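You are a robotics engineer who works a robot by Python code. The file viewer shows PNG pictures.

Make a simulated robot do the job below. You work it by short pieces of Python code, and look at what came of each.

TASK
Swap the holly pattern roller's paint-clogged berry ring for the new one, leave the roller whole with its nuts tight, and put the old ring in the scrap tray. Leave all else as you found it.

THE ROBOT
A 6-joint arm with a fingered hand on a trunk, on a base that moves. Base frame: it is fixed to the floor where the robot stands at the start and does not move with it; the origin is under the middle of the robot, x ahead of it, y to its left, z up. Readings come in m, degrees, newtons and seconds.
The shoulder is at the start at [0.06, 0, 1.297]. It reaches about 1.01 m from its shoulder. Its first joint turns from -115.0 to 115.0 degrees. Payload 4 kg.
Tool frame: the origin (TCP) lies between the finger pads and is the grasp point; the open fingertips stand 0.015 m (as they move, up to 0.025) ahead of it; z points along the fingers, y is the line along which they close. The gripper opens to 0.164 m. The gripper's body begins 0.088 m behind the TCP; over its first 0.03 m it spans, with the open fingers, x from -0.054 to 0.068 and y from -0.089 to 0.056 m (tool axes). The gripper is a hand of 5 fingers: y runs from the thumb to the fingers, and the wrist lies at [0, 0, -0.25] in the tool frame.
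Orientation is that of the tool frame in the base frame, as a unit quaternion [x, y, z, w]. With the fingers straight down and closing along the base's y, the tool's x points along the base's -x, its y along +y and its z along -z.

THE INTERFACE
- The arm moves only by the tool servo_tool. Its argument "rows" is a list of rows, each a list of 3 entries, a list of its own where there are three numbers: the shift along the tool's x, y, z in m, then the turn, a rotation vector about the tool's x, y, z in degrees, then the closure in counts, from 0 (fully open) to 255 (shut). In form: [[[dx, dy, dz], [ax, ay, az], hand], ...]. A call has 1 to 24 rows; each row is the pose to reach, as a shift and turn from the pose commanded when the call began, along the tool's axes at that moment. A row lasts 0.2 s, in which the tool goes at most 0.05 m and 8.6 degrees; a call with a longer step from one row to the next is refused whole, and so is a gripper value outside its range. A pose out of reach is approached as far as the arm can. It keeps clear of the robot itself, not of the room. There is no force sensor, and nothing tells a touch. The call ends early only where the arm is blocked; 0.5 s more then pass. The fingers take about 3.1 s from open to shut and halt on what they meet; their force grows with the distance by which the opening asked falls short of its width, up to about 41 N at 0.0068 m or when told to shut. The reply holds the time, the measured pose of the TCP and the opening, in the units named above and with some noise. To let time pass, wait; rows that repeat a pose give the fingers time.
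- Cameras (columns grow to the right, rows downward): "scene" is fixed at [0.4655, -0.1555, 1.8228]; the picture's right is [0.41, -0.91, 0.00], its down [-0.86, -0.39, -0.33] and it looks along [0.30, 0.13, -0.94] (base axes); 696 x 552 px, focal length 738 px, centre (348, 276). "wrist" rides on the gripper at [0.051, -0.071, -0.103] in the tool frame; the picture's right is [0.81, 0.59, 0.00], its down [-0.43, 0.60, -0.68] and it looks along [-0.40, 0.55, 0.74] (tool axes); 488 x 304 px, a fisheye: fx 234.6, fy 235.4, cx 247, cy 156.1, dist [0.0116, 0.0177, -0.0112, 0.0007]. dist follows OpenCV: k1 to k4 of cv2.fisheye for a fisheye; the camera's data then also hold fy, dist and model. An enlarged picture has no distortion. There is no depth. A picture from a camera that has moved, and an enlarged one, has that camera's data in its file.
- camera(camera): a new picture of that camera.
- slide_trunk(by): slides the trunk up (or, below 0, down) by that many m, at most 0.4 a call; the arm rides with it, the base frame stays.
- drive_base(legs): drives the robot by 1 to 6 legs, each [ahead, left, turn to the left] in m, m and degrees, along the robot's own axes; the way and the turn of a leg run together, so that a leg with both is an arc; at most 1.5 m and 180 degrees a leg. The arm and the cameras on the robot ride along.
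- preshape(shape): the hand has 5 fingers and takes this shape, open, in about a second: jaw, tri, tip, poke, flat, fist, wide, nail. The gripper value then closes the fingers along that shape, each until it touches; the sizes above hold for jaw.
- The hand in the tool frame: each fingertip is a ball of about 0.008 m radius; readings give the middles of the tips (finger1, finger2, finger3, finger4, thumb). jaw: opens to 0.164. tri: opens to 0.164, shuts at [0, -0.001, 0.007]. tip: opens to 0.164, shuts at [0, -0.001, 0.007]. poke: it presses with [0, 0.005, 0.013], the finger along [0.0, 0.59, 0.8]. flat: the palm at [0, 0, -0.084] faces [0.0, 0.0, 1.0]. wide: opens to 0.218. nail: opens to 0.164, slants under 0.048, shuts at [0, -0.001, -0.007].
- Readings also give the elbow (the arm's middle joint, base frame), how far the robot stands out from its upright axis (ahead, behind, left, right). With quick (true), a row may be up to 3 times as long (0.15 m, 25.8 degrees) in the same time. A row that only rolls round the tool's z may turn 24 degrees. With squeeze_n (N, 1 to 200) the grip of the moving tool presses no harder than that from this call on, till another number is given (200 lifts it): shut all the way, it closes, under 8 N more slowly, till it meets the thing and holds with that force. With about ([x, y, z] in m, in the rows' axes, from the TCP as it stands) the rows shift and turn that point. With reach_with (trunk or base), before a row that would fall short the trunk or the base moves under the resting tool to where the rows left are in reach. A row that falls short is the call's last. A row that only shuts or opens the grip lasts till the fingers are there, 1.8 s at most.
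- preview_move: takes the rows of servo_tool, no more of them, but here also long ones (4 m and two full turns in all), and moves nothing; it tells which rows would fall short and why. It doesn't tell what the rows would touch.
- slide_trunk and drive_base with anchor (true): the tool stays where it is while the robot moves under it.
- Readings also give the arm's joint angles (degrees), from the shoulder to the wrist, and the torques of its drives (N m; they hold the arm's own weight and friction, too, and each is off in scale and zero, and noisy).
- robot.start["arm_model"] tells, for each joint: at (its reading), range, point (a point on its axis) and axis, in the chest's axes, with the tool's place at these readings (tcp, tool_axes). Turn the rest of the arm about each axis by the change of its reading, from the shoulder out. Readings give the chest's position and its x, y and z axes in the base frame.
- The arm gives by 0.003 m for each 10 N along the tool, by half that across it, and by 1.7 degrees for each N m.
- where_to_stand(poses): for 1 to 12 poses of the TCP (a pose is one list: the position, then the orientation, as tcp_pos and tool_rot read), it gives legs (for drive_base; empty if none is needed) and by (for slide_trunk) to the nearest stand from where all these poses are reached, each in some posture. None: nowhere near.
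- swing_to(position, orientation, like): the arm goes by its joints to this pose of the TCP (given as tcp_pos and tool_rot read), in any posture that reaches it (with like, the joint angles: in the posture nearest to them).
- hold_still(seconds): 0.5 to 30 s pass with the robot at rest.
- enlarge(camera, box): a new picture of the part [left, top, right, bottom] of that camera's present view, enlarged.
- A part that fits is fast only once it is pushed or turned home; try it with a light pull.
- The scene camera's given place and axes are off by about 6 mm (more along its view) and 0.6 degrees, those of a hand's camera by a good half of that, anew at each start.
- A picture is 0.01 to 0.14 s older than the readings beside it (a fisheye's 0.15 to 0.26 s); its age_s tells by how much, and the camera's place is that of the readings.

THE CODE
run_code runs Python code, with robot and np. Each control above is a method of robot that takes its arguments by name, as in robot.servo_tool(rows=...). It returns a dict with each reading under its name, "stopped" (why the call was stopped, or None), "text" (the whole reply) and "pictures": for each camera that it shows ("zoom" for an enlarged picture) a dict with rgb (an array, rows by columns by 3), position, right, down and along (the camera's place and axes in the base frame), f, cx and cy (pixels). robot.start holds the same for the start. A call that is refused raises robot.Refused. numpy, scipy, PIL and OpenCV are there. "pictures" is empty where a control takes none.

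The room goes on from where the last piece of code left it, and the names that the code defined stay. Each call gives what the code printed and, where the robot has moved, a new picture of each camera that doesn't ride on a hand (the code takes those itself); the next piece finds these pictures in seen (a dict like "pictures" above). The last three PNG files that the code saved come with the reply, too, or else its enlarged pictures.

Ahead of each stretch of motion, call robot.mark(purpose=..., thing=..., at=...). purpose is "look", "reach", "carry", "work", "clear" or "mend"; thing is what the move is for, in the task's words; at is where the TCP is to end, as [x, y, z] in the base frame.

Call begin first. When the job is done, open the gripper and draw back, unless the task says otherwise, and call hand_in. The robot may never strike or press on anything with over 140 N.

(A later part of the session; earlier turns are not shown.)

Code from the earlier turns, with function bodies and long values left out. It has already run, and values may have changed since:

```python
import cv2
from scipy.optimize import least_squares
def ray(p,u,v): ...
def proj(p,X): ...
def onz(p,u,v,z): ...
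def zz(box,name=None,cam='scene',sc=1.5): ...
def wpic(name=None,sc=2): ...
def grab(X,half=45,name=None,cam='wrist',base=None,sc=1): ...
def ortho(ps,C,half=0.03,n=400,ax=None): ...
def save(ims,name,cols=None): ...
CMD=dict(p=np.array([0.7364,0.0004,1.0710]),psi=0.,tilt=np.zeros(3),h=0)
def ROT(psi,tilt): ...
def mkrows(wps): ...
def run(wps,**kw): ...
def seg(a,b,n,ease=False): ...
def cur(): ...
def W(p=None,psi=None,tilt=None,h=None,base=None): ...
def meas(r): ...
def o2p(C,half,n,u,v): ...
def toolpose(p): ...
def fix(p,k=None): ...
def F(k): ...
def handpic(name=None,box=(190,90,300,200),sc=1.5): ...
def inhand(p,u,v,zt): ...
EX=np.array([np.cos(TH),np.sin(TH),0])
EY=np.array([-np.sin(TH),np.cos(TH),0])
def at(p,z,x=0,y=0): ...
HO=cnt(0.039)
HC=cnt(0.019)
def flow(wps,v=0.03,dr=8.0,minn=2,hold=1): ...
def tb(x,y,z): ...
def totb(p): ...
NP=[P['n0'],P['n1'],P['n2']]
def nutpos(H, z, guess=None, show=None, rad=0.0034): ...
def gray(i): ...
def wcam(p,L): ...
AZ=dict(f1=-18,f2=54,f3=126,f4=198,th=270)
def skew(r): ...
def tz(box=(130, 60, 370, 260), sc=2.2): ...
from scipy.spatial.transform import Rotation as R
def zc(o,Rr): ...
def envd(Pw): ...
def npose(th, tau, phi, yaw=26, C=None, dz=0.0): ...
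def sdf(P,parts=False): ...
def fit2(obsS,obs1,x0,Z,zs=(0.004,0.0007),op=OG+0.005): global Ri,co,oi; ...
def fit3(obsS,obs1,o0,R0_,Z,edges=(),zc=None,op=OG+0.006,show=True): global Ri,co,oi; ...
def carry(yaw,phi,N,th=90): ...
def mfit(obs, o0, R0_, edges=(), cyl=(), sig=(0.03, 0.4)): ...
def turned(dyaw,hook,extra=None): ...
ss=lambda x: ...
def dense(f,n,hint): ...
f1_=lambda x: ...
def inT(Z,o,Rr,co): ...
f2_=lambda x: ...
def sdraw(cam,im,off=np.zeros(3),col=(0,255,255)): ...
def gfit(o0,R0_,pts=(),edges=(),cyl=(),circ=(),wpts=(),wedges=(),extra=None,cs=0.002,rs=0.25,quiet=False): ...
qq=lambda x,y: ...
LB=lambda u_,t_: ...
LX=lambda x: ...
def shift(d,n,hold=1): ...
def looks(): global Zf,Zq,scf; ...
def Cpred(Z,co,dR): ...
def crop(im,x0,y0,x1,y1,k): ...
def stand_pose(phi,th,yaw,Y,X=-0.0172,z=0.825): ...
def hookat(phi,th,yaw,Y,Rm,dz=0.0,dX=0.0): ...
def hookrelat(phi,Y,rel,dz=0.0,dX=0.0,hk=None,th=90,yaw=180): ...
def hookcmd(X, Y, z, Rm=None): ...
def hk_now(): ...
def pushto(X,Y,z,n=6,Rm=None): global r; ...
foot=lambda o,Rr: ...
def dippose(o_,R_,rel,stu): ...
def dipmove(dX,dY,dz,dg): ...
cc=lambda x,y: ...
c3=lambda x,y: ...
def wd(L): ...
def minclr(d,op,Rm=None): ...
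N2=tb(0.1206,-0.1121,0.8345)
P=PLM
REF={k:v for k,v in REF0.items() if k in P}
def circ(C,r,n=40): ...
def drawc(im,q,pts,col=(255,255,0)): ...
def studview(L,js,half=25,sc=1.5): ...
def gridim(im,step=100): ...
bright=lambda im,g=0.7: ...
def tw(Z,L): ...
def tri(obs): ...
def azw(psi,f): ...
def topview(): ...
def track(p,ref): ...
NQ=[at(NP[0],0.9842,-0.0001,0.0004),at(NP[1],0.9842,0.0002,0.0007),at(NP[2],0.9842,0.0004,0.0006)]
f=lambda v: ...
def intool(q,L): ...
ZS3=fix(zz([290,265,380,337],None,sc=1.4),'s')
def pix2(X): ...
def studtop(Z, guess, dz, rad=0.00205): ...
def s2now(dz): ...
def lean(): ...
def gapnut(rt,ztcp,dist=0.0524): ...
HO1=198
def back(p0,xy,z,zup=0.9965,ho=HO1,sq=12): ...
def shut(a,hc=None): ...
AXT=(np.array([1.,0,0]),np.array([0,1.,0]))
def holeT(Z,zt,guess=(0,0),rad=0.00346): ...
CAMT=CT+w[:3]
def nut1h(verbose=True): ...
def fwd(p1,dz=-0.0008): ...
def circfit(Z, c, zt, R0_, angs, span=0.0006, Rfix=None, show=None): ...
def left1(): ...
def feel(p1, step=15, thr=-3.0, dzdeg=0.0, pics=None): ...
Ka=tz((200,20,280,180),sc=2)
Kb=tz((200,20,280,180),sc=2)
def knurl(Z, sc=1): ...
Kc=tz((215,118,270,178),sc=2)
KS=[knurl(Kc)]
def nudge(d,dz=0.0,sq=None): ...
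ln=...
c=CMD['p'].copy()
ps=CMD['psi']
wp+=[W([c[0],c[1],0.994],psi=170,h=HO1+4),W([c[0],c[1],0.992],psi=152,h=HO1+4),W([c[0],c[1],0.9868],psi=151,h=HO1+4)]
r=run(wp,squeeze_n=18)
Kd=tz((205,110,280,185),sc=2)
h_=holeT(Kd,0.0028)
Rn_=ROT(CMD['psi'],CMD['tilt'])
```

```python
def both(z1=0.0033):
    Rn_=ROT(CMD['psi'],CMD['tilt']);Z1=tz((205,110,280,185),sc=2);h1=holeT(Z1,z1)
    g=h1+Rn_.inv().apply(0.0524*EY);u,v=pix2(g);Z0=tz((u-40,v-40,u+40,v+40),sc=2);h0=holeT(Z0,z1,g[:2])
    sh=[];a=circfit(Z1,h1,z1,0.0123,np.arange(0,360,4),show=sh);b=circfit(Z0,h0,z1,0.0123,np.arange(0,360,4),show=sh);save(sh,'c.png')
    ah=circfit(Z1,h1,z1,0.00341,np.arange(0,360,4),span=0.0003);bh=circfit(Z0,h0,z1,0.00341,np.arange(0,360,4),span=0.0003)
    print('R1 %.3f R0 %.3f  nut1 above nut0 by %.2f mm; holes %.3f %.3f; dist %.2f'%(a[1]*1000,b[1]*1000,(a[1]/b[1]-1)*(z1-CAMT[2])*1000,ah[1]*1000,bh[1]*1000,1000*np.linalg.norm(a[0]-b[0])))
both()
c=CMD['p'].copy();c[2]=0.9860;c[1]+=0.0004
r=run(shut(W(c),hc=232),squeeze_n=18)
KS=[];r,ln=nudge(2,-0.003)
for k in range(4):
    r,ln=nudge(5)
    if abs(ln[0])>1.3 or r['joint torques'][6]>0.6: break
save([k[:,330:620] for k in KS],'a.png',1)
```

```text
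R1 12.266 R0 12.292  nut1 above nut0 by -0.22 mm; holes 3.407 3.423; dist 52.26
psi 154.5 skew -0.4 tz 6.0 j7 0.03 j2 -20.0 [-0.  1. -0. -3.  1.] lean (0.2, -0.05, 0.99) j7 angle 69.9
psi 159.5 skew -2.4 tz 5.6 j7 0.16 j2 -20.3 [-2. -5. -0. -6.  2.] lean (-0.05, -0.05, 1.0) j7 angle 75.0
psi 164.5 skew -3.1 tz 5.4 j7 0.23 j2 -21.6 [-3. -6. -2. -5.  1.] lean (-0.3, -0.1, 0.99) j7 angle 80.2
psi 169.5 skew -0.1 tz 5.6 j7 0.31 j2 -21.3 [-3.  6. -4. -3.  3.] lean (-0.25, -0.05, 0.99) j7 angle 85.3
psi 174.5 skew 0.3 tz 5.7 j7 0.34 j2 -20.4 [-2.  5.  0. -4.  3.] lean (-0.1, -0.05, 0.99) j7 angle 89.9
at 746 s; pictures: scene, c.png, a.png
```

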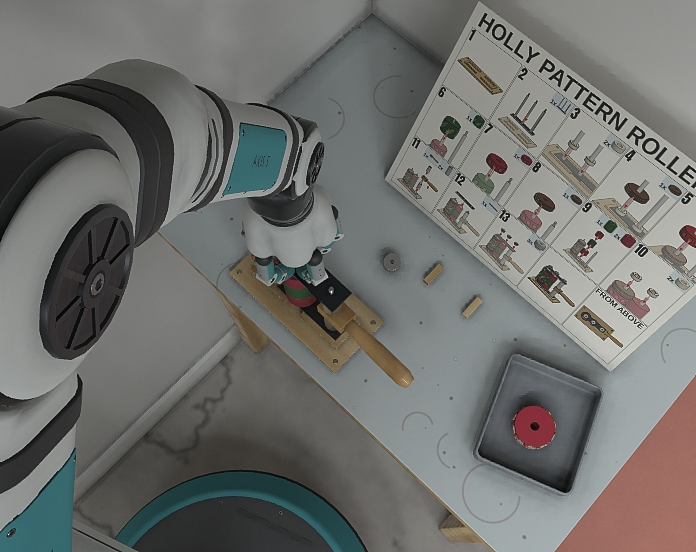

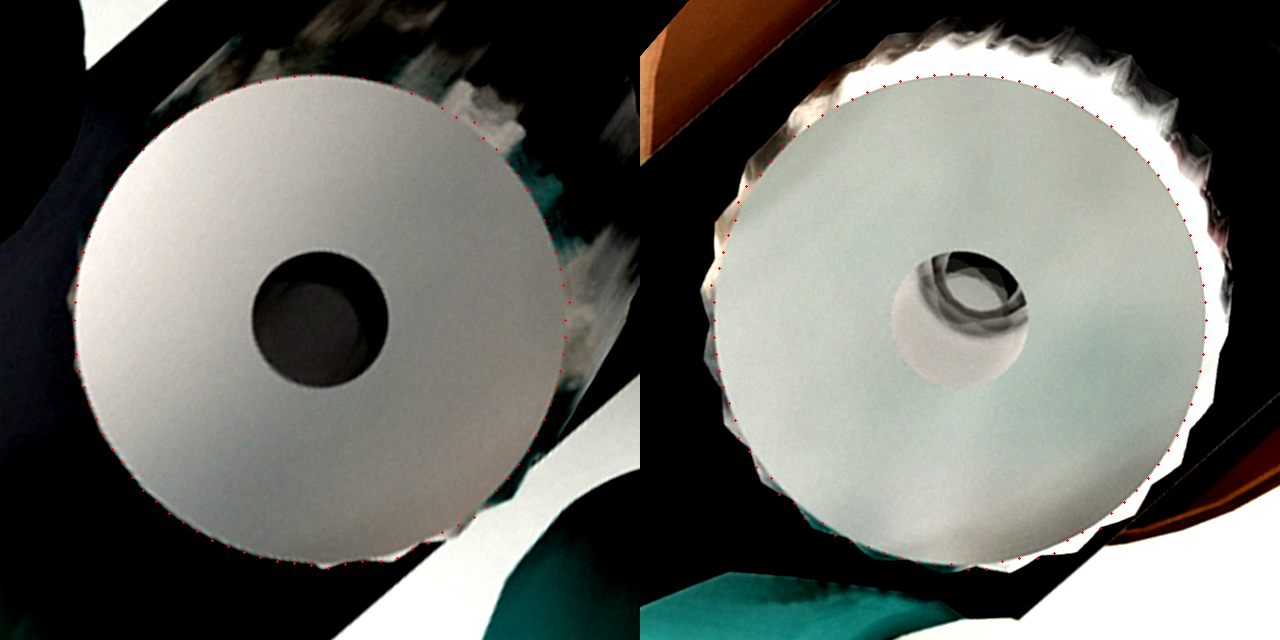

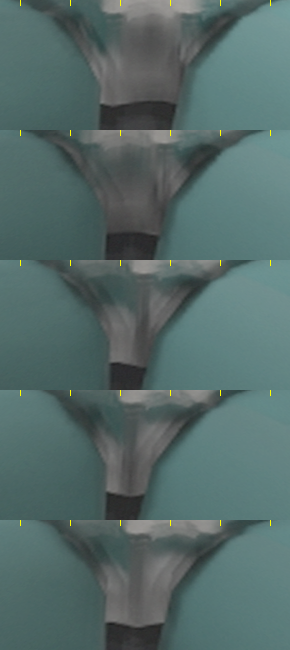

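```python
KS=KS[-1:]
r,ln=nudge(4,-0.0003);r,ln=nudge(4)
print([robot.camera(camera='wrist').get('joint torques',[0]*7)[6] for _ in range(3)])
save([k[:,330:620] for k in KS],'a.png',1);Kd=tz((175,60,310,190),sc=2);save(bright(Kd['rgb']),'b.png')
```

```text
psi 178.5 skew 1.6 tz 5.4 j7 0.38 j2 -20.6 [-1.  6.  4. -3.  3.] lean (-0.15, -0.05, 0.99) j7 angle 94.0
psi 182.5 skew 18.8 tz 4.2 j7 0.34 j2 -19.5 [32. 10. 13. 43. -3.] lean (-1.05, -0.1, 0.99) j7 angle 98.4
[0, 0, 0]
at 747 s; pictures: scene, a.png, b.png
```

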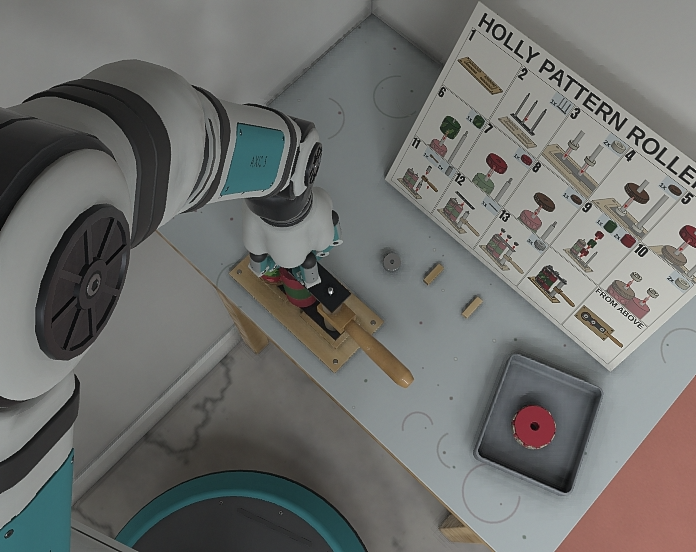

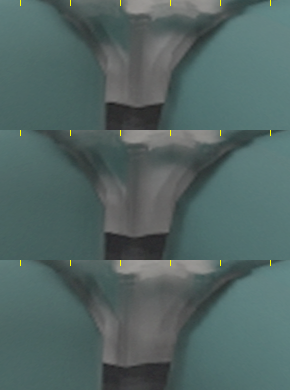

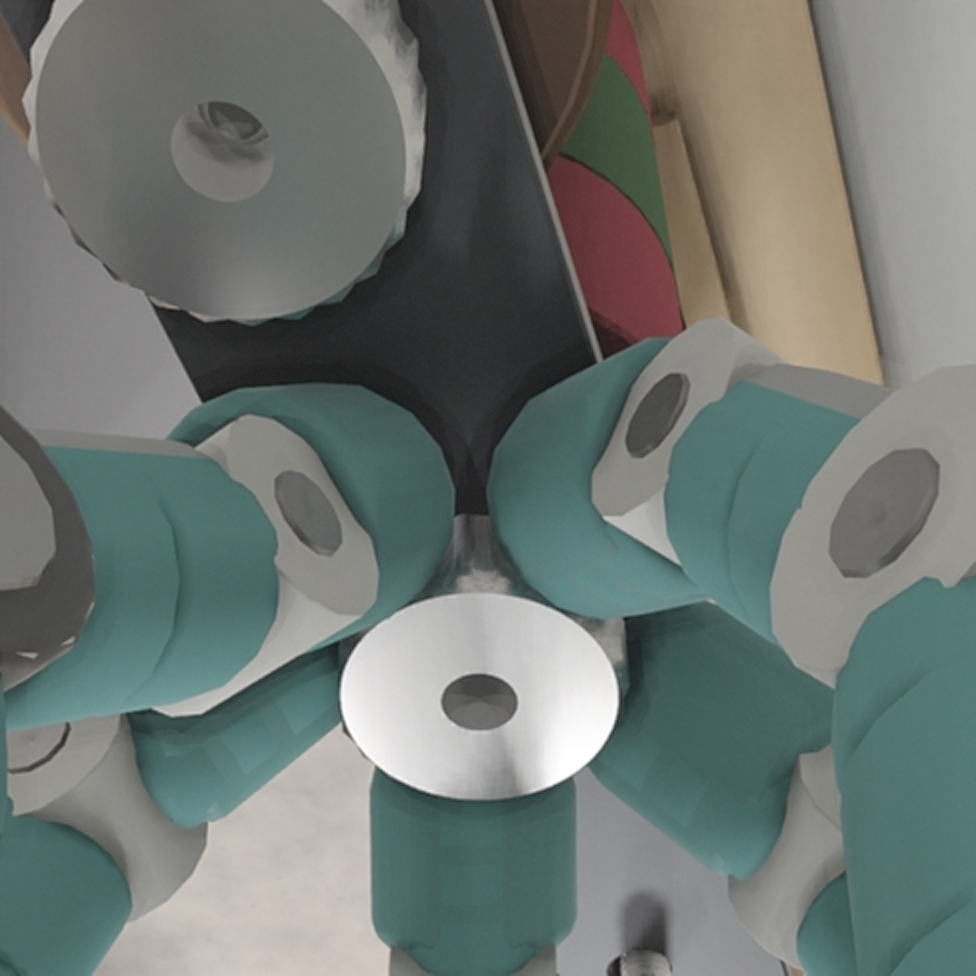

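```python
robot.mark(purpose='clear',thing='nut 1',at=[0.7372,0.0333,1.01])
c=CMD['p'].copy();ps=CMD['psi']
wp=[W([c[0],c[1],0.9845],psi=ps-6),W([c[0],c[1],0.9865],psi=ps-12,h=212),W([c[0],c[1],0.988],psi=ps-13,h=HO1),W([c[0],c[1],0.996],psi=ps-14,h=HO),W([c[0],c[1],1.01],psi=ps-20,h=HO)]
r=run(wp,squeeze_n=12);print('lean',lean())
robot.mark(purpose='reach',thing='nut 2 on the table',at=[0.8313,-0.0635,0.8365])
tp=np.array([0.8315,-0.0635,0.856])
wp=flow([W(tb(0.03,-0.07,1.025),psi=90),W(tb(0.10,-0.105,1.015),psi=-25),W([tp[0],tp[1],0.96],psi=-66),W([tp[0],tp[1],0.90],psi=-72),W(tp,psi=-72)],v=0.03,dr=22)
print(len(wp));print(np.array([np.r_[totb(x[0]),x[1]] for x in wp]).round(3))
```

```text
lean (-0.4, -0.05, 0.99)
16
[[  0.004  -0.054   1.014 151.081]
 [  0.013  -0.06    1.02  128.244]
 [  0.023  -0.066   1.024 105.406]
 [  0.034  -0.072   1.025  82.554]
 [  0.047  -0.079   1.024  59.54 ]
 [  0.062  -0.087   1.023  36.464]
 [  0.077  -0.095   1.021  13.501]
 [  0.091  -0.101   1.018  -9.171]
 [  0.104  -0.106   1.012 -31.965]
 [  0.117  -0.111   0.981 -57.432]
 [  0.121  -0.111   0.948 -67.988]
 [  0.121  -0.111   0.917 -71.45 ]
 [  0.121  -0.111   0.886 -72.   ]
 [  0.121  -0.111   0.864 -72.   ]
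 [  0.121  -0.111   0.856 -72.   ]
 [  0.121  -0.111   0.856 -72.   ]]
at 749 s; pictures: scene, 1927_zoom.png
```

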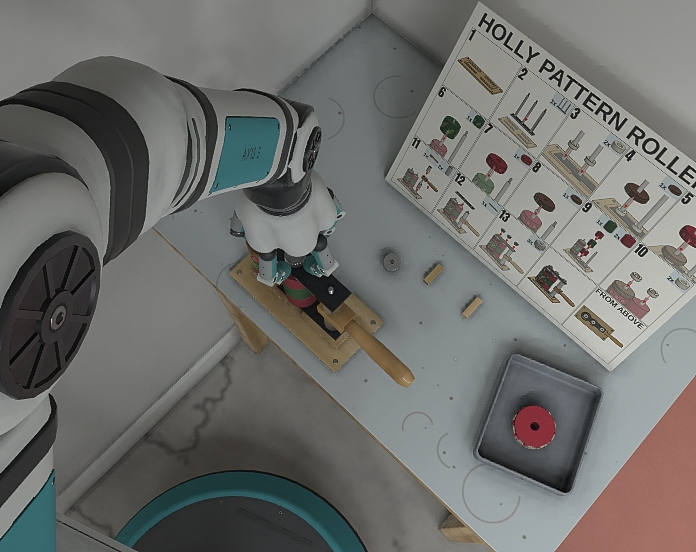

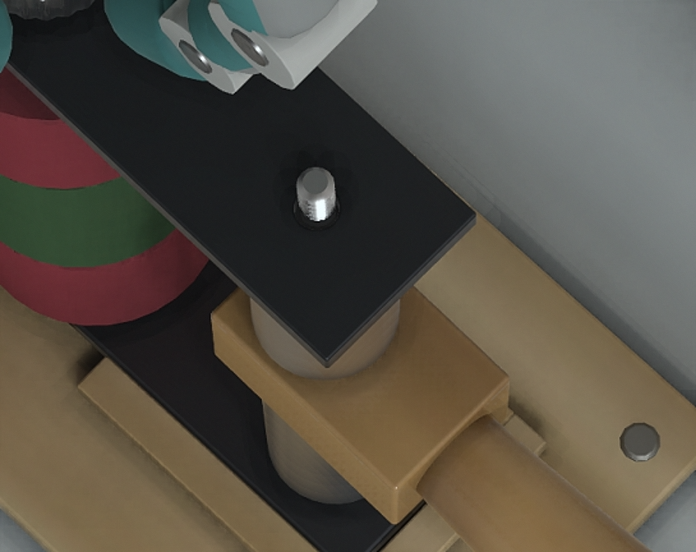

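```python
wp=flow([W(tb(0.03,-0.07,1.025),psi=90),W(tb(0.10,-0.105,1.015),psi=-25),W([tp[0],tp[1],0.96],psi=-64),W([tp[0],tp[1],0.90],psi=-70),W(tp,psi=-70)],v=0.03,dr=22)
pv=robot.preview_move(rows=mkrows(wp))['text'];print(pv[:200])
if pv.startswith('every row'):
    r=run(wp,quick=True);meas(r)
    H=handpic('h.png',box=(170,60,320,210),sc=1.3)
    X=nutpos(H,0.8345,N2);print('nut rel toolpose',(X-toolpose(H)[0])*1000)
    Zn=tz((205,85,280,160),sc=2);h_=holeT(Zn,0.0215);a=circfit(Zn,h_,0.0215,0.0123,np.arange(0,360,5));print(ROT(CMD['psi'],CMD['tilt']).apply(a[0])*1000,a[1:],'z_tool by size',CAMT[2]+(0.0215-CAMT[2])*0.01228/a[1])
    ZA=fix(zz([240,205,350,292],None,sc=1.5),'s');save(ZA['rgb'],'a.png')
```

```text
every row is in reach
fingertips at the last pose, as now bent (base frame): [[0.83, -0.091, 0.849], [0.805, -0.071, 0.85], [0.816, -0.041, 0.85], [0.849, -0.042, 0.849], [0.858, -0.073, 0.85]]
t 752.8 cmd [ 0.8315 -0.0635  0.856 ] -70.0 dp mm [-2.6 -0.2  0.6] drot [-0.23  0.12  0.04] open 0.0399 j7 -165.0 tq [-0.42, -25.7, -0.18, -5.54, -0.18, -0.11, 0.09]
nut rel toolpose [  1.0798   1.443  -21.2008]
[  1.0641   1.7441 -21.5   ] (np.float64(0.012328502585512905), np.float64(0.022501117854734076)) z_tool by size 0.02100921116878937
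at 753 s; pictures: scene, h.png, a.png
```

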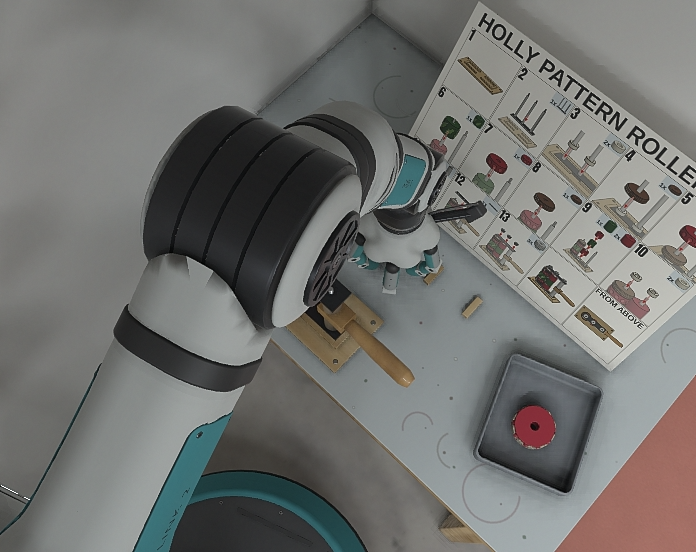

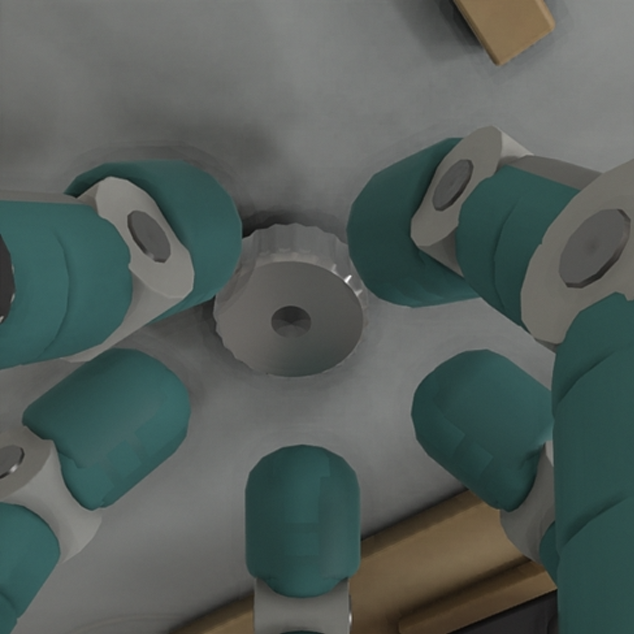

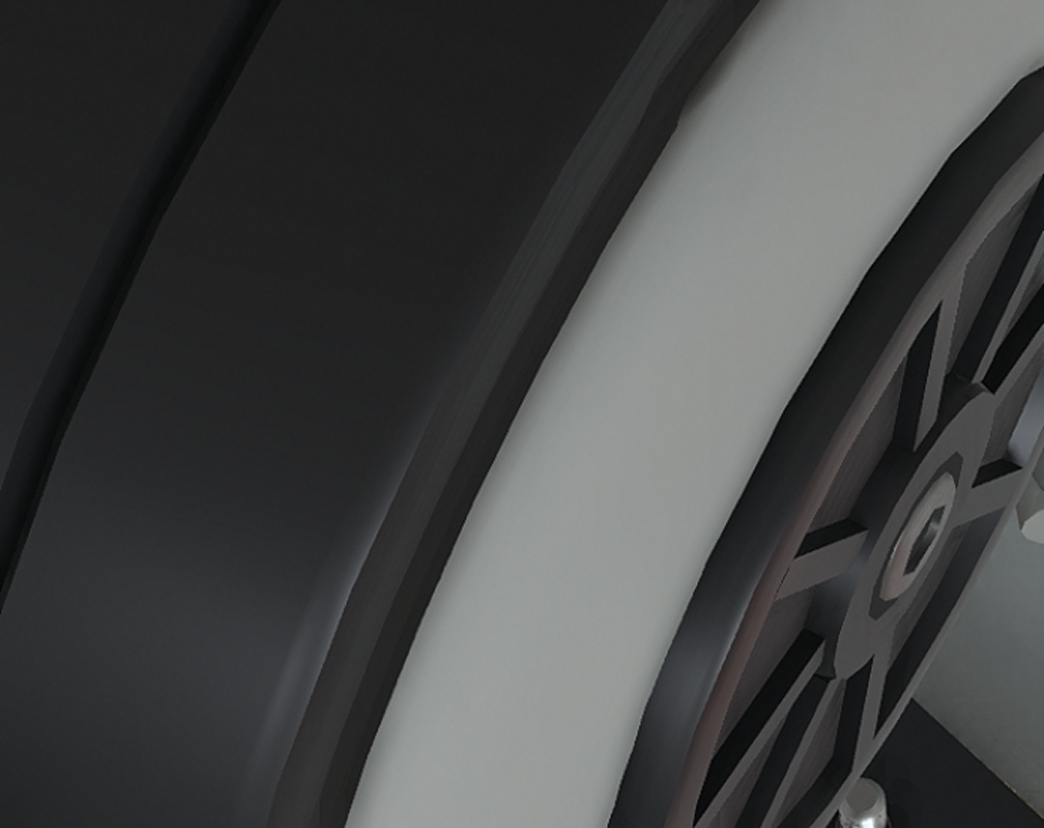

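```python
for zt in (0.015,0.025): print(inhand(H,500,65,zt).round(4),inhand(H,552,27,zt).round(4))
g=np.array([0.8325,-0.0622,0.8362])
if np.linalg.norm(inhand(H,500,65,0.015)[:2])>0.04:
    wp=seg(cur(),W(g),3,ease=True)+[W(g),W(g,h=HC),W(g+[0,0,-0.0001],h=HC)]
    r=run(wp,squeeze_n=12);meas(r);print(r['fingertips'])
    H=handpic('h.png');Zn=tz((215,125,270,180),sc=2);h_=holeT(Zn,0.002);a=circfit(Zn,h_,0.002,0.0123,np.arange(0,360,5));print(a,'z_tool by size',CAMT[2]+(0.002-CAMT[2])*0.01228/a[1])
```

```text
[ 0.0488 -0.0213  0.015 ] [ 0.0565 -0.0217  0.015 ]
[ 0.0481 -0.017   0.025 ] [ 0.0564 -0.0174  0.025 ]
t 754.9 cmd [ 0.8325 -0.0622  0.8361] -70.0 dp mm [-1.1 -0.3  1.7] drot [-0.23  0.12  0.04] open 0.0249 j7 -164.8 tq [-0.21, -25.54, -0.25, -5.3, -0.14, -0.05, 0.06]
[[0.017, -0.0046, 0.0049], [0.0106, 0.0144, 0.0052], [-0.0112, 0.015, 0.0049], [-0.0182, -0.0058, 0.0049], [-0.0006, -0.0182, 0.0058]]
(array([-0.0013,  0.0009,  0.002 ]), np.float64(0.012567236157933813), np.float64(0.046921246629198075)) z_tool by size -0.00040558613795088627
at 755 s; pictures: scene, h.png
```

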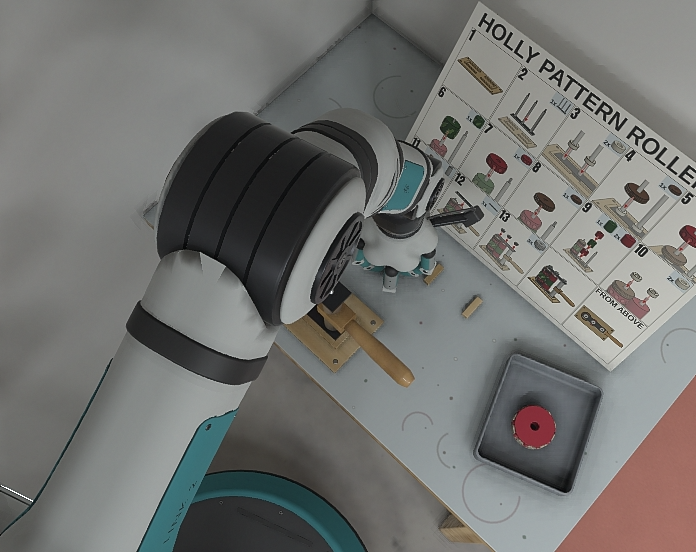

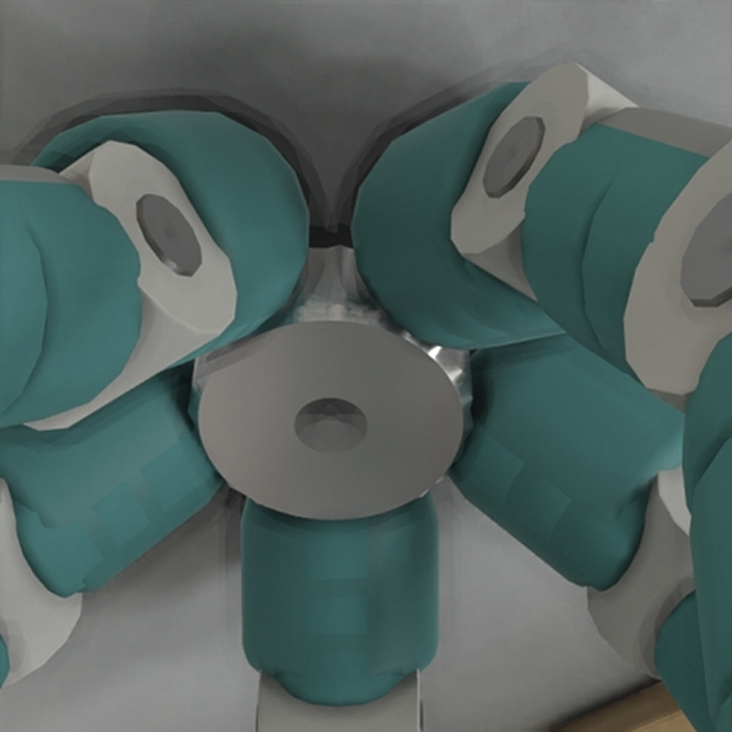

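```python
NQ[2]=at(NP[2],0.9842,0.0,0.00085)
t2=np.array([NQ[2][0]+0.0004,NQ[2][1]+0.0006,1.013])
robot.mark(purpose='carry',thing='nut 2 onto the handle-end post',at=[float(t2[0]),float(t2[1]),0.9875])
c=CMD['p'].copy()
wp=flow([W([c[0],c[1],0.90]),W([c[0]-0.004,c[1]+0.001,0.985]),W([0.795,-0.05,1.026]),W([0.74,-0.031,1.028]),W(t2)],v=0.028)
r=run(wp);meas(r);print(r['fingertips'])
Rt=ROT(CMD['psi'],CMD['tilt'])
Zs1=tz((217,100,267,150),sc=2);save(gridim(bright(Zs1['rgb'])),'a.png')
Zn=tz((215,125,270,180),sc=2);h_=holeT(Zn,0.001);a=circfit(Zn,h_,0.001,0.0124,np.arange(0,360,5));ah=circfit(Zn,h_,0.001,0.00345,np.arange(0,360,5),span=0.0003);print(a,ah,'z_tool by size',CAMT[2]+(0.001-CAMT[2])*0.01228/a[1],CAMT[2]+(0.001-CAMT[2])*0.003412/ah[1])
wpic('w.png');Zc=tz((235,60,315,140),sc=2);save(gridim(bright(Zc['rgb'])),'b.png')
```

```text
t 757.7 cmd [ 0.7178 -0.0237  1.013 ] -70.0 dp mm [ 1.1 -0.7  0.3] drot [-0.13  0.19  0.04] open 0.025 j7 -161.1 tq [0.22, -17.9, -0.09, -5.83, -0.07, 0.04, 0.03]
[[0.0151, -0.005, 0.0042], [0.0103, 0.0142, 0.0054], [-0.0112, 0.015, 0.0049], [-0.0182, -0.0062, 0.0052], [-0.0006, -0.0182, 0.0058]]
(array([-0.0013,  0.0006,  0.001 ]), np.float64(0.012409926585382241), np.float64(0.02287373181737197)) (array([-0.0013,  0.0006,  0.001 ]), np.float64(0.0034492671088451952), np.float64(0.009115964266405516)) z_tool by size -9.145125958388844e-05 -0.0001263527106331458
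at 758 s; pictures: scene, a.png, w.png, b.png
```

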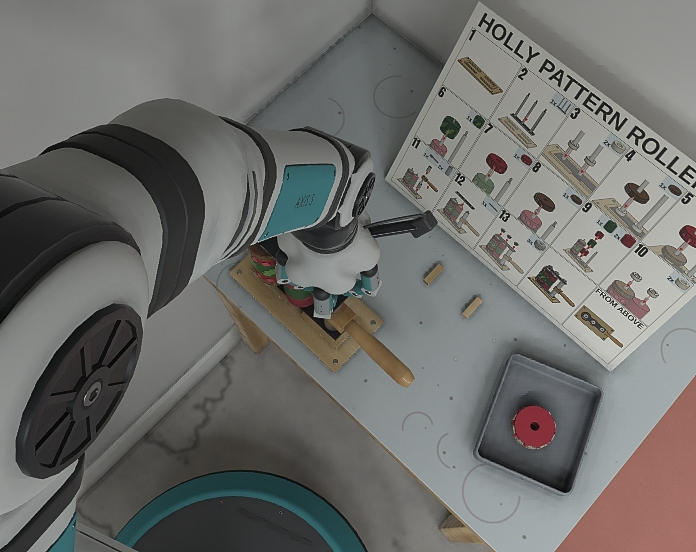

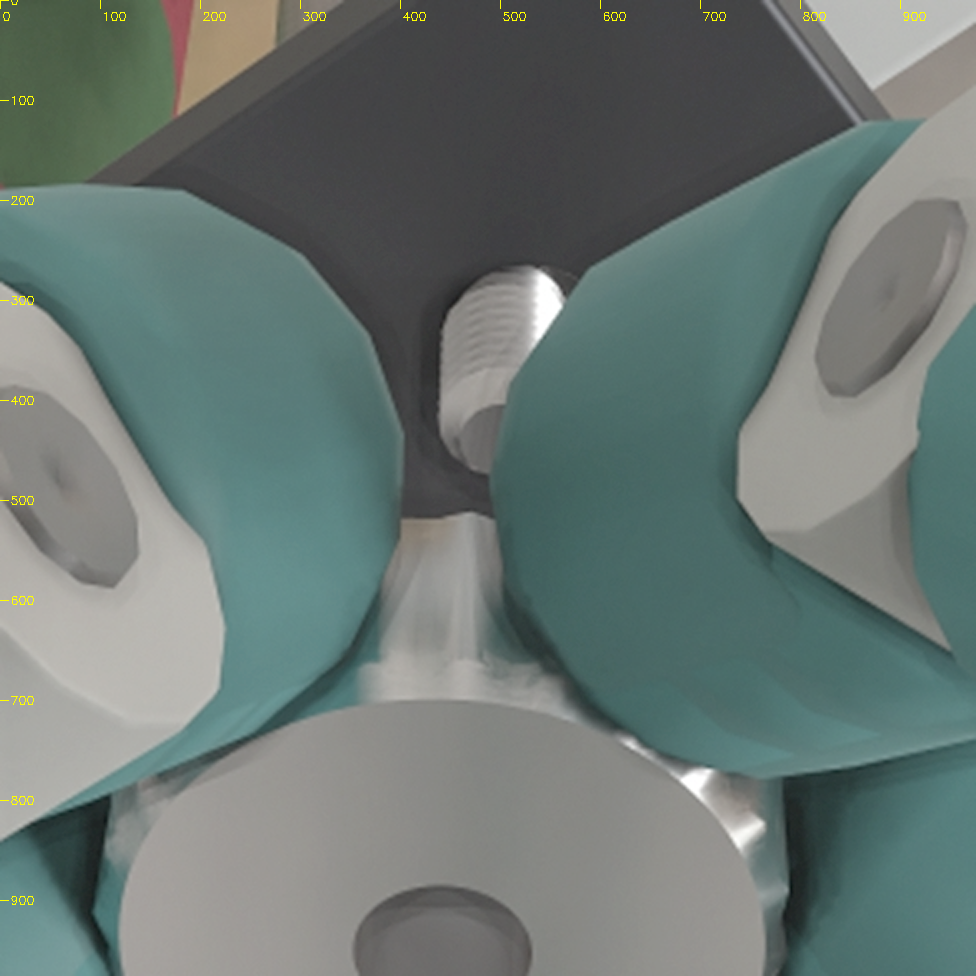

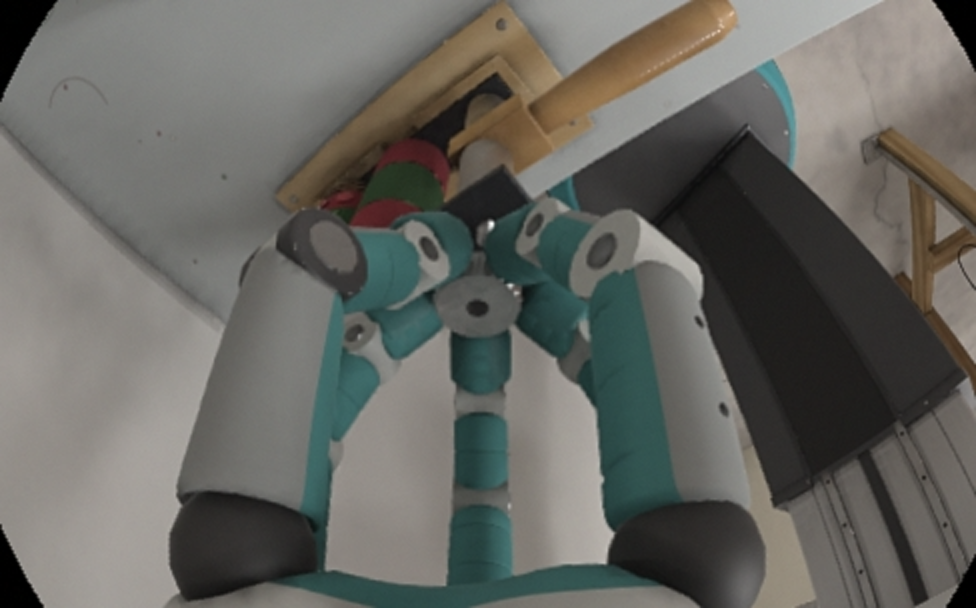

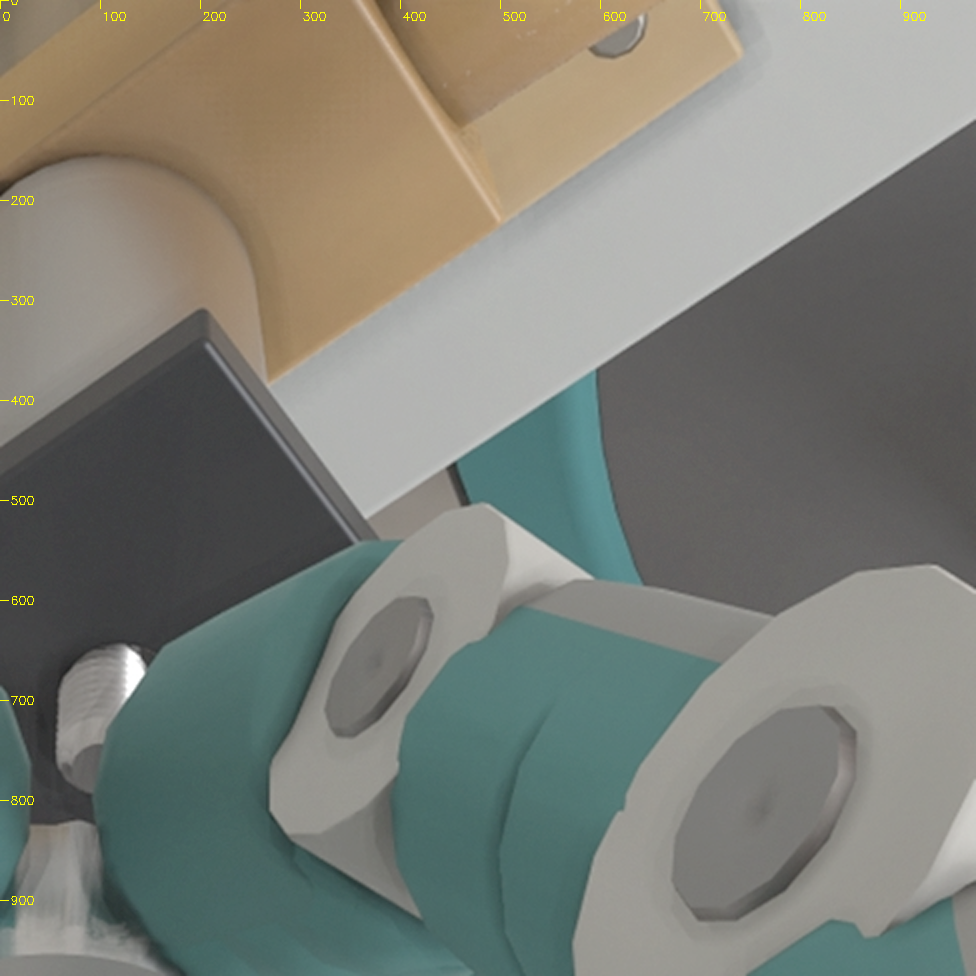

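```python
def lmobs():
    base=wpic();L0=dict(t=CMD['p'].copy(),R=ROT(CMD['psi'],CMD['tilt']).as_matrix());q=wcam(base,L0);obs=[]
    for g in REF:
        uv=proj(q,P[g])[0]
        if not(25<uv[0]<463 and 6<uv[1]<298): continue
        p=wcam(grab(P[g],30,base=q),L0);im=ortho(p,P[g],0.0096,120)
        m=cv2.matchTemplate(gray(im),gray(REF[g]),cv2.TM_CCOEFF_NORMED);j,i=np.unravel_index(m.argmax(),m.shape)
        col=lambda a:a.reshape(-1,3).mean(0)/a.mean()
        if m.max()<(0.75 if g[0]=='s' else 0.88) or i in(0,60) or j in(0,60) or abs(col(im[j:j+60,i:i+60])-col(REF[g])).max()>0.08: continue
        X=o2p(P[g],.0096,120,i+30,j+30);d=X-q['position'];obs.append((g,P[g],L0['R'].T@(d/np.linalg.norm(d)),0.0003))
    return obs
def pnp(obs):
    t=CMD['p'].copy();R_=ROT(CMD['psi'],CMD['tilt'])
    def res(x):
        Rr=R.from_rotvec(x[3:])*R_;o=t+x[:3]+Rr.apply(CAMT);e=[]
        for g,X,d,s in obs: e+=list(np.cross(X-o,Rr.apply(d))/s)
        return np.array(e+list(x[:3]/0.0015)+list(x[3:]/np.radians(0.25)))
    so=least_squares(res,np.zeros(6),x_scale=0.001,loss='soft_l1');x=so.x
    print([o[0] for o in obs],'cost %.1f'%so.cost,'true-cmd',(x[:3]*1000).round(1),np.degrees(x[3:]).round(2))
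    return dict(t=t+x[:3],R=(R.from_rotvec(x[3:])*R_).as_matrix())
cornerB=onz(ZS3,668,297,0.9676);print(totb(cornerB));cornerB=cornerB-0.0004*EX
LO=lmobs()
L=pnp(LO+[('stud',at(NQ[2],0.9765),ray(Zs1,502,439)[1],0.0002),('corner',cornerB,ray(Zc,207,343)[1],0.0004)])
dz=L['t'][2]-0.9765;print(dz)
nh=onz(Zn,*proj(Zn,a[0])[0],-0.0001)
for d in (dz-0.001,dz,dz+0.001): print(round(d,4),'stud',f(onz(Zs1,502,439,d)),'corner',f(onz(Zc,207,343,d+0.0089)))
print('nut',f(nh),nh)
```

```text
[ 0.0158 -0.132   0.9676]
['p2', 'sBR', 'p4', 'stud', 'corner'] cost 5.1 true-cmd [ 1.4 -1.3  0.2] [-0.03  0.35 -0.05]
0.03674144502247578
0.0357 stud [-1.5 -0.4] corner [ 14.1 -20.2]
0.0367 stud [-2.   0.1] corner [ 13.7 -20. ]
0.0377 stud [-2.5  0.5] corner [ 13.3 -19.7]
nut [0.2 0.6] [-0.0006 -0.0002 -0.0001]
at 758 s; pictures: 1951_zoom.png, 1952_zoom.png, 1953_zoom.png
```

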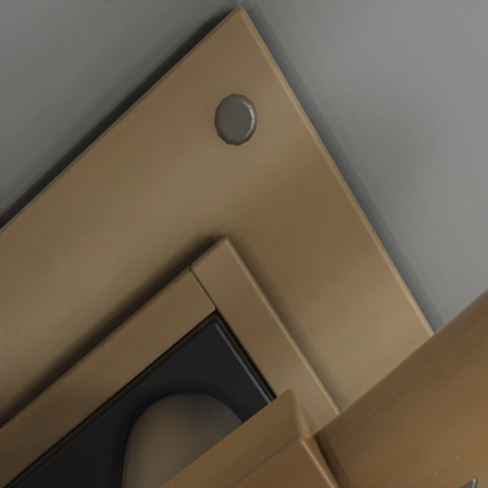

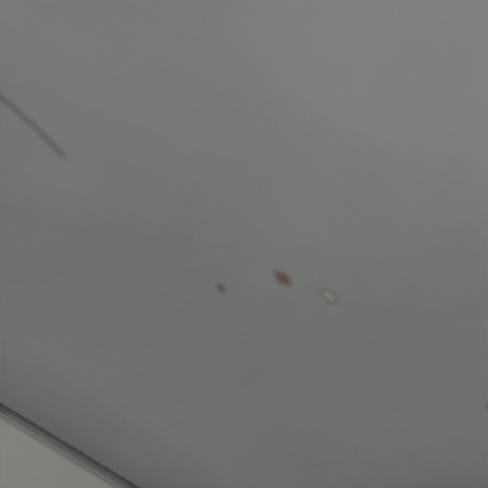

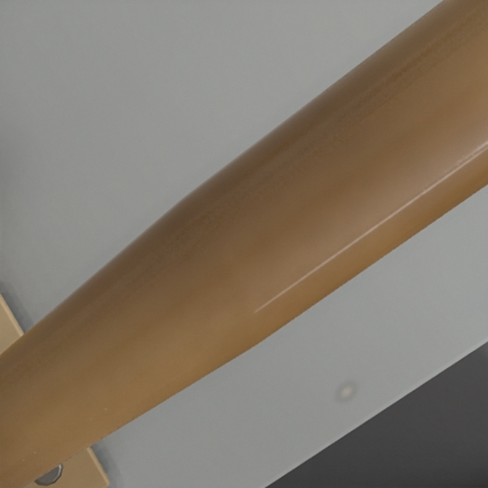

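```python
cC=onz(Zc,207,343,0.0367+0.0089);TPC=gray(ortho(Zc,cC,0.004,160,ax=AXT));OFFC=np.array([15.7,-20.1])
def cornernow(ztool):
    dz=ztool-0.9676;Rn_=ROT(CMD['psi'],CMD['tilt']);g=Rn_.inv().apply(cornerB-CMD['p']);u,v=pix2(g);Z=tz((u-25,v-25,u+25,v+25),sc=2);g[2]=dz
    im=gray(ortho(Z,g,0.009,360,ax=AXT));m=cv2.matchTemplate(im,TPC,cv2.TM_CCOEFF_NORMED);j,i=np.unravel_index(m.argmax(),m.shape)
    X=g+[(i+80-180)*5e-5,(j+80-180)*5e-5,0];return X,m.max(),Z
p_=CMD['p']-0.0015*EX-0.0007*EY;p_[2]=0.9948
r=run(seg(cur(),W(p_),3,ease=True)+[W(p_)]);meas(r)
X,q_,Zc2=cornernow(p_[2]+0.0002);print('stud rel tool',f(X)-OFFC,q_);save(gridim(bright(Zc2['rgb'])),'a.png');wpic('w.png')
```

```text
t 758.7 cmd [ 0.7161 -0.0239  0.9948] -70.0 dp mm [-0.4 -0.7 -1.8] drot [-0.23  0.12  0.11] open 0.025 j7 -161.2 tq [-0.57, -18.84, -0.08, -5.87, -0.17, -0.1, 0.08]
stud rel tool [1.  1.9] 0.9623595
at 759 s; pictures: scene, a.png, w.png
```

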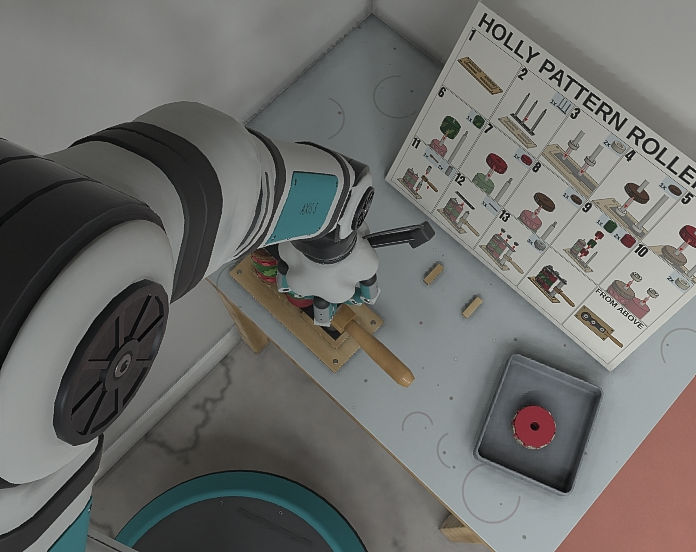

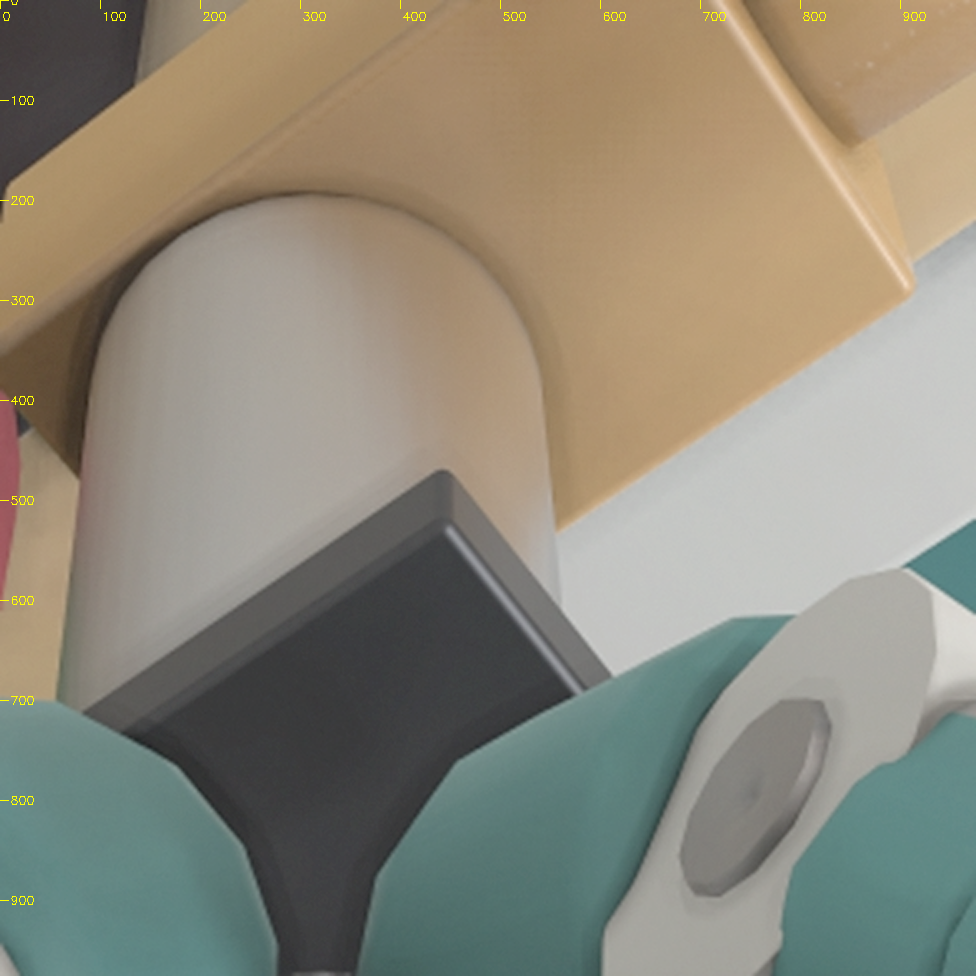

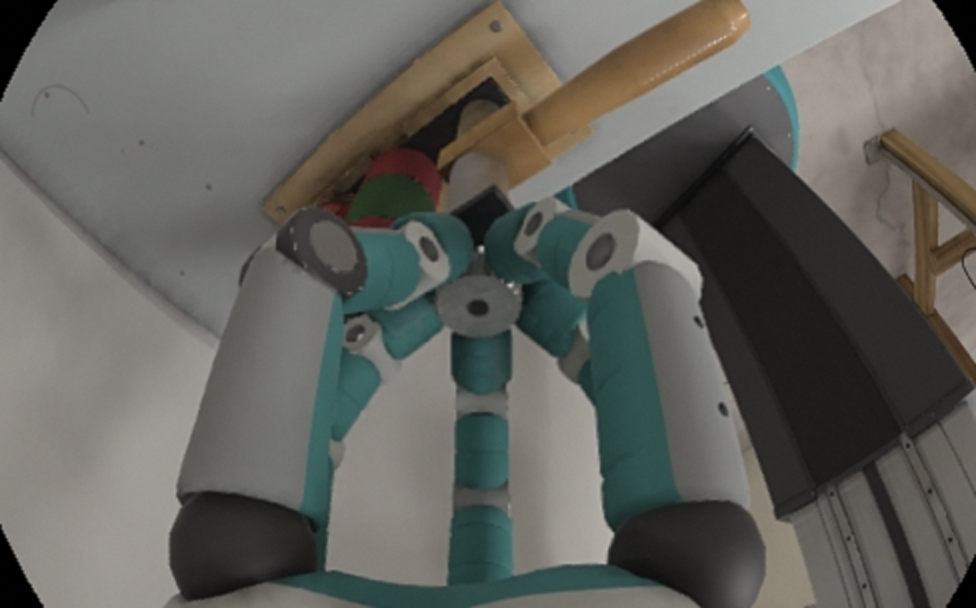

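```python
dv=(X-CAMT)/np.linalg.norm(X-CAMT)
L=pnp(lmobs()+[('corner',cornerB,dv,0.0002)])
print('stud rel tool',f(L['R'].T@(at(NQ[2],0.9765)-L['t'])))
Zn=tz((215,110,275,180),sc=2);h_=holeT(Zn,0.0);a=circfit(Zn,h_,0.0,0.01228,np.arange(0,360,5));print(f(a[0]),a[1:]);save(gridim(bright(Zn['rgb'])),'a.png')
```

```text
['p2', 'sBR', 'p4', 'corner'] cost 3.5 true-cmd [-0.6 -1.7  0.2] [-0.04  0.45 -0.1 ]
stud rel tool [1.5 1.9]
[0.1 0.5] (np.float64(0.012288183127129183), np.float64(0.020030654652924626))
at 759 s; pictures: a.png
```

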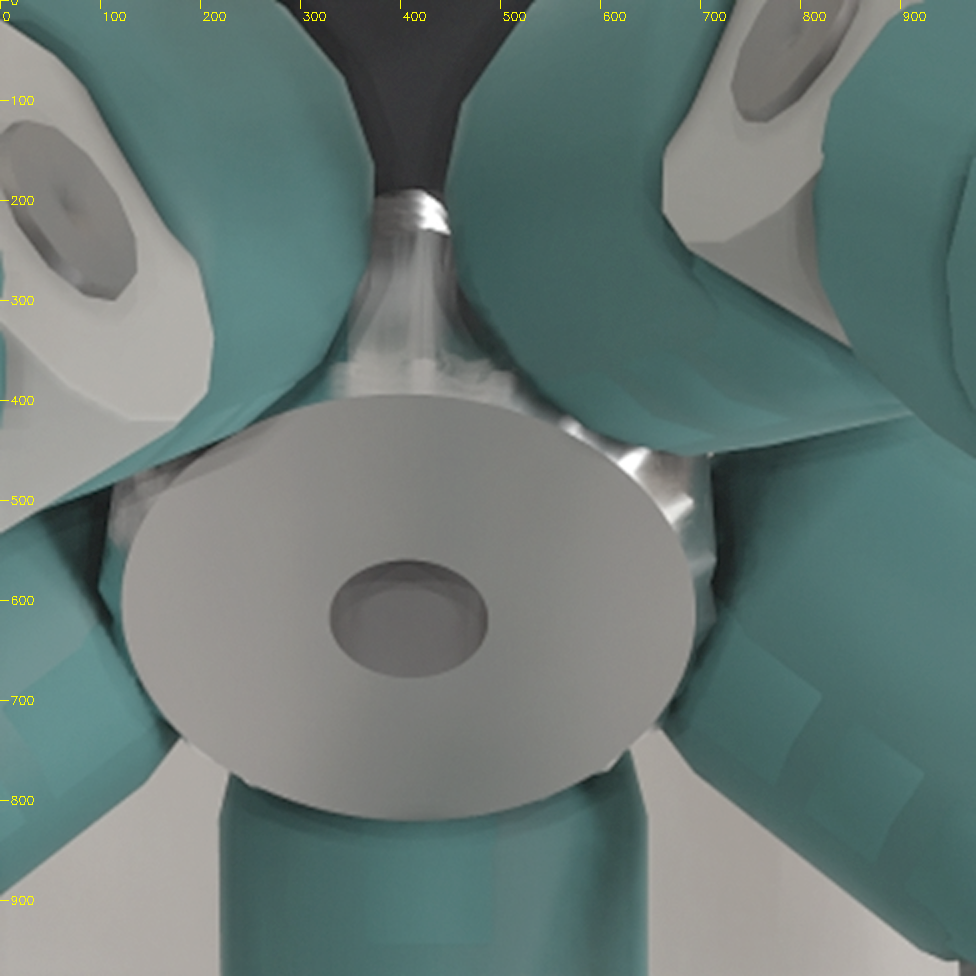

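```python
p_=CMD['p']+0.0009*EX+0.0015*EY;a_=W(p_);p2_=p_.copy();p2_[2]=0.9872
r=run([a_,a_]+seg(a_,W(p2_),5)+[W(p2_)]);meas(r);print(r['fingertips'])
X,q_,Zc2=cornernow(0.9878);print('stud rel tool',f(X)-OFFC,q_)
Zn=tz((215,110,275,180),sc=2);h_=holeT(Zn,0.0);a=circfit(Zn,h_,0.0,0.01228,np.arange(0,360,5));print(f(a[0]),a[1:]);save(gridim(bright(Zn['rgb'])),'a.png')
L=pnp(lmobs());print('corner in world',totb(L['t']+L['R']@X),totb(cornerB))
ZA=fix(zz([270,260,420,390],None,sc=1.4),'s');save(ZA['rgb'],'b.png')
```

```text
t 760.5 cmd [ 0.7174 -0.0227  0.9872] -70.0 dp mm [-0.3 -1.5  0.4] drot [-0.13  0.19  0.11] open 0.0248 j7 -161.0 tq [-1.35, -17.15, -0.12, -5.02, 0.07, 0.02, 0.08]
[[0.0169, -0.0049, 0.0047], [0.0114, 0.0136, 0.0049], [-0.0112, 0.015, 0.0049], [-0.0179, -0.005, 0.0052], [0.0009, -0.0179, 0.005]]
stud rel tool [0.5 0.5] 0.9495784
[0.1 0.4] (np.float64(0.012316879649503513), np.float64(0.017220421854096005))
['p2', 'sBR', 'p4'] cost 2.1 true-cmd [-2.2 -1.8  0.6] [-0.06  0.07 -0.2 ]
corner in world [ 0.0143 -0.1326  0.9676] [ 0.0154 -0.132   0.9676]
at 761 s; pictures: scene, a.png, b.png
```

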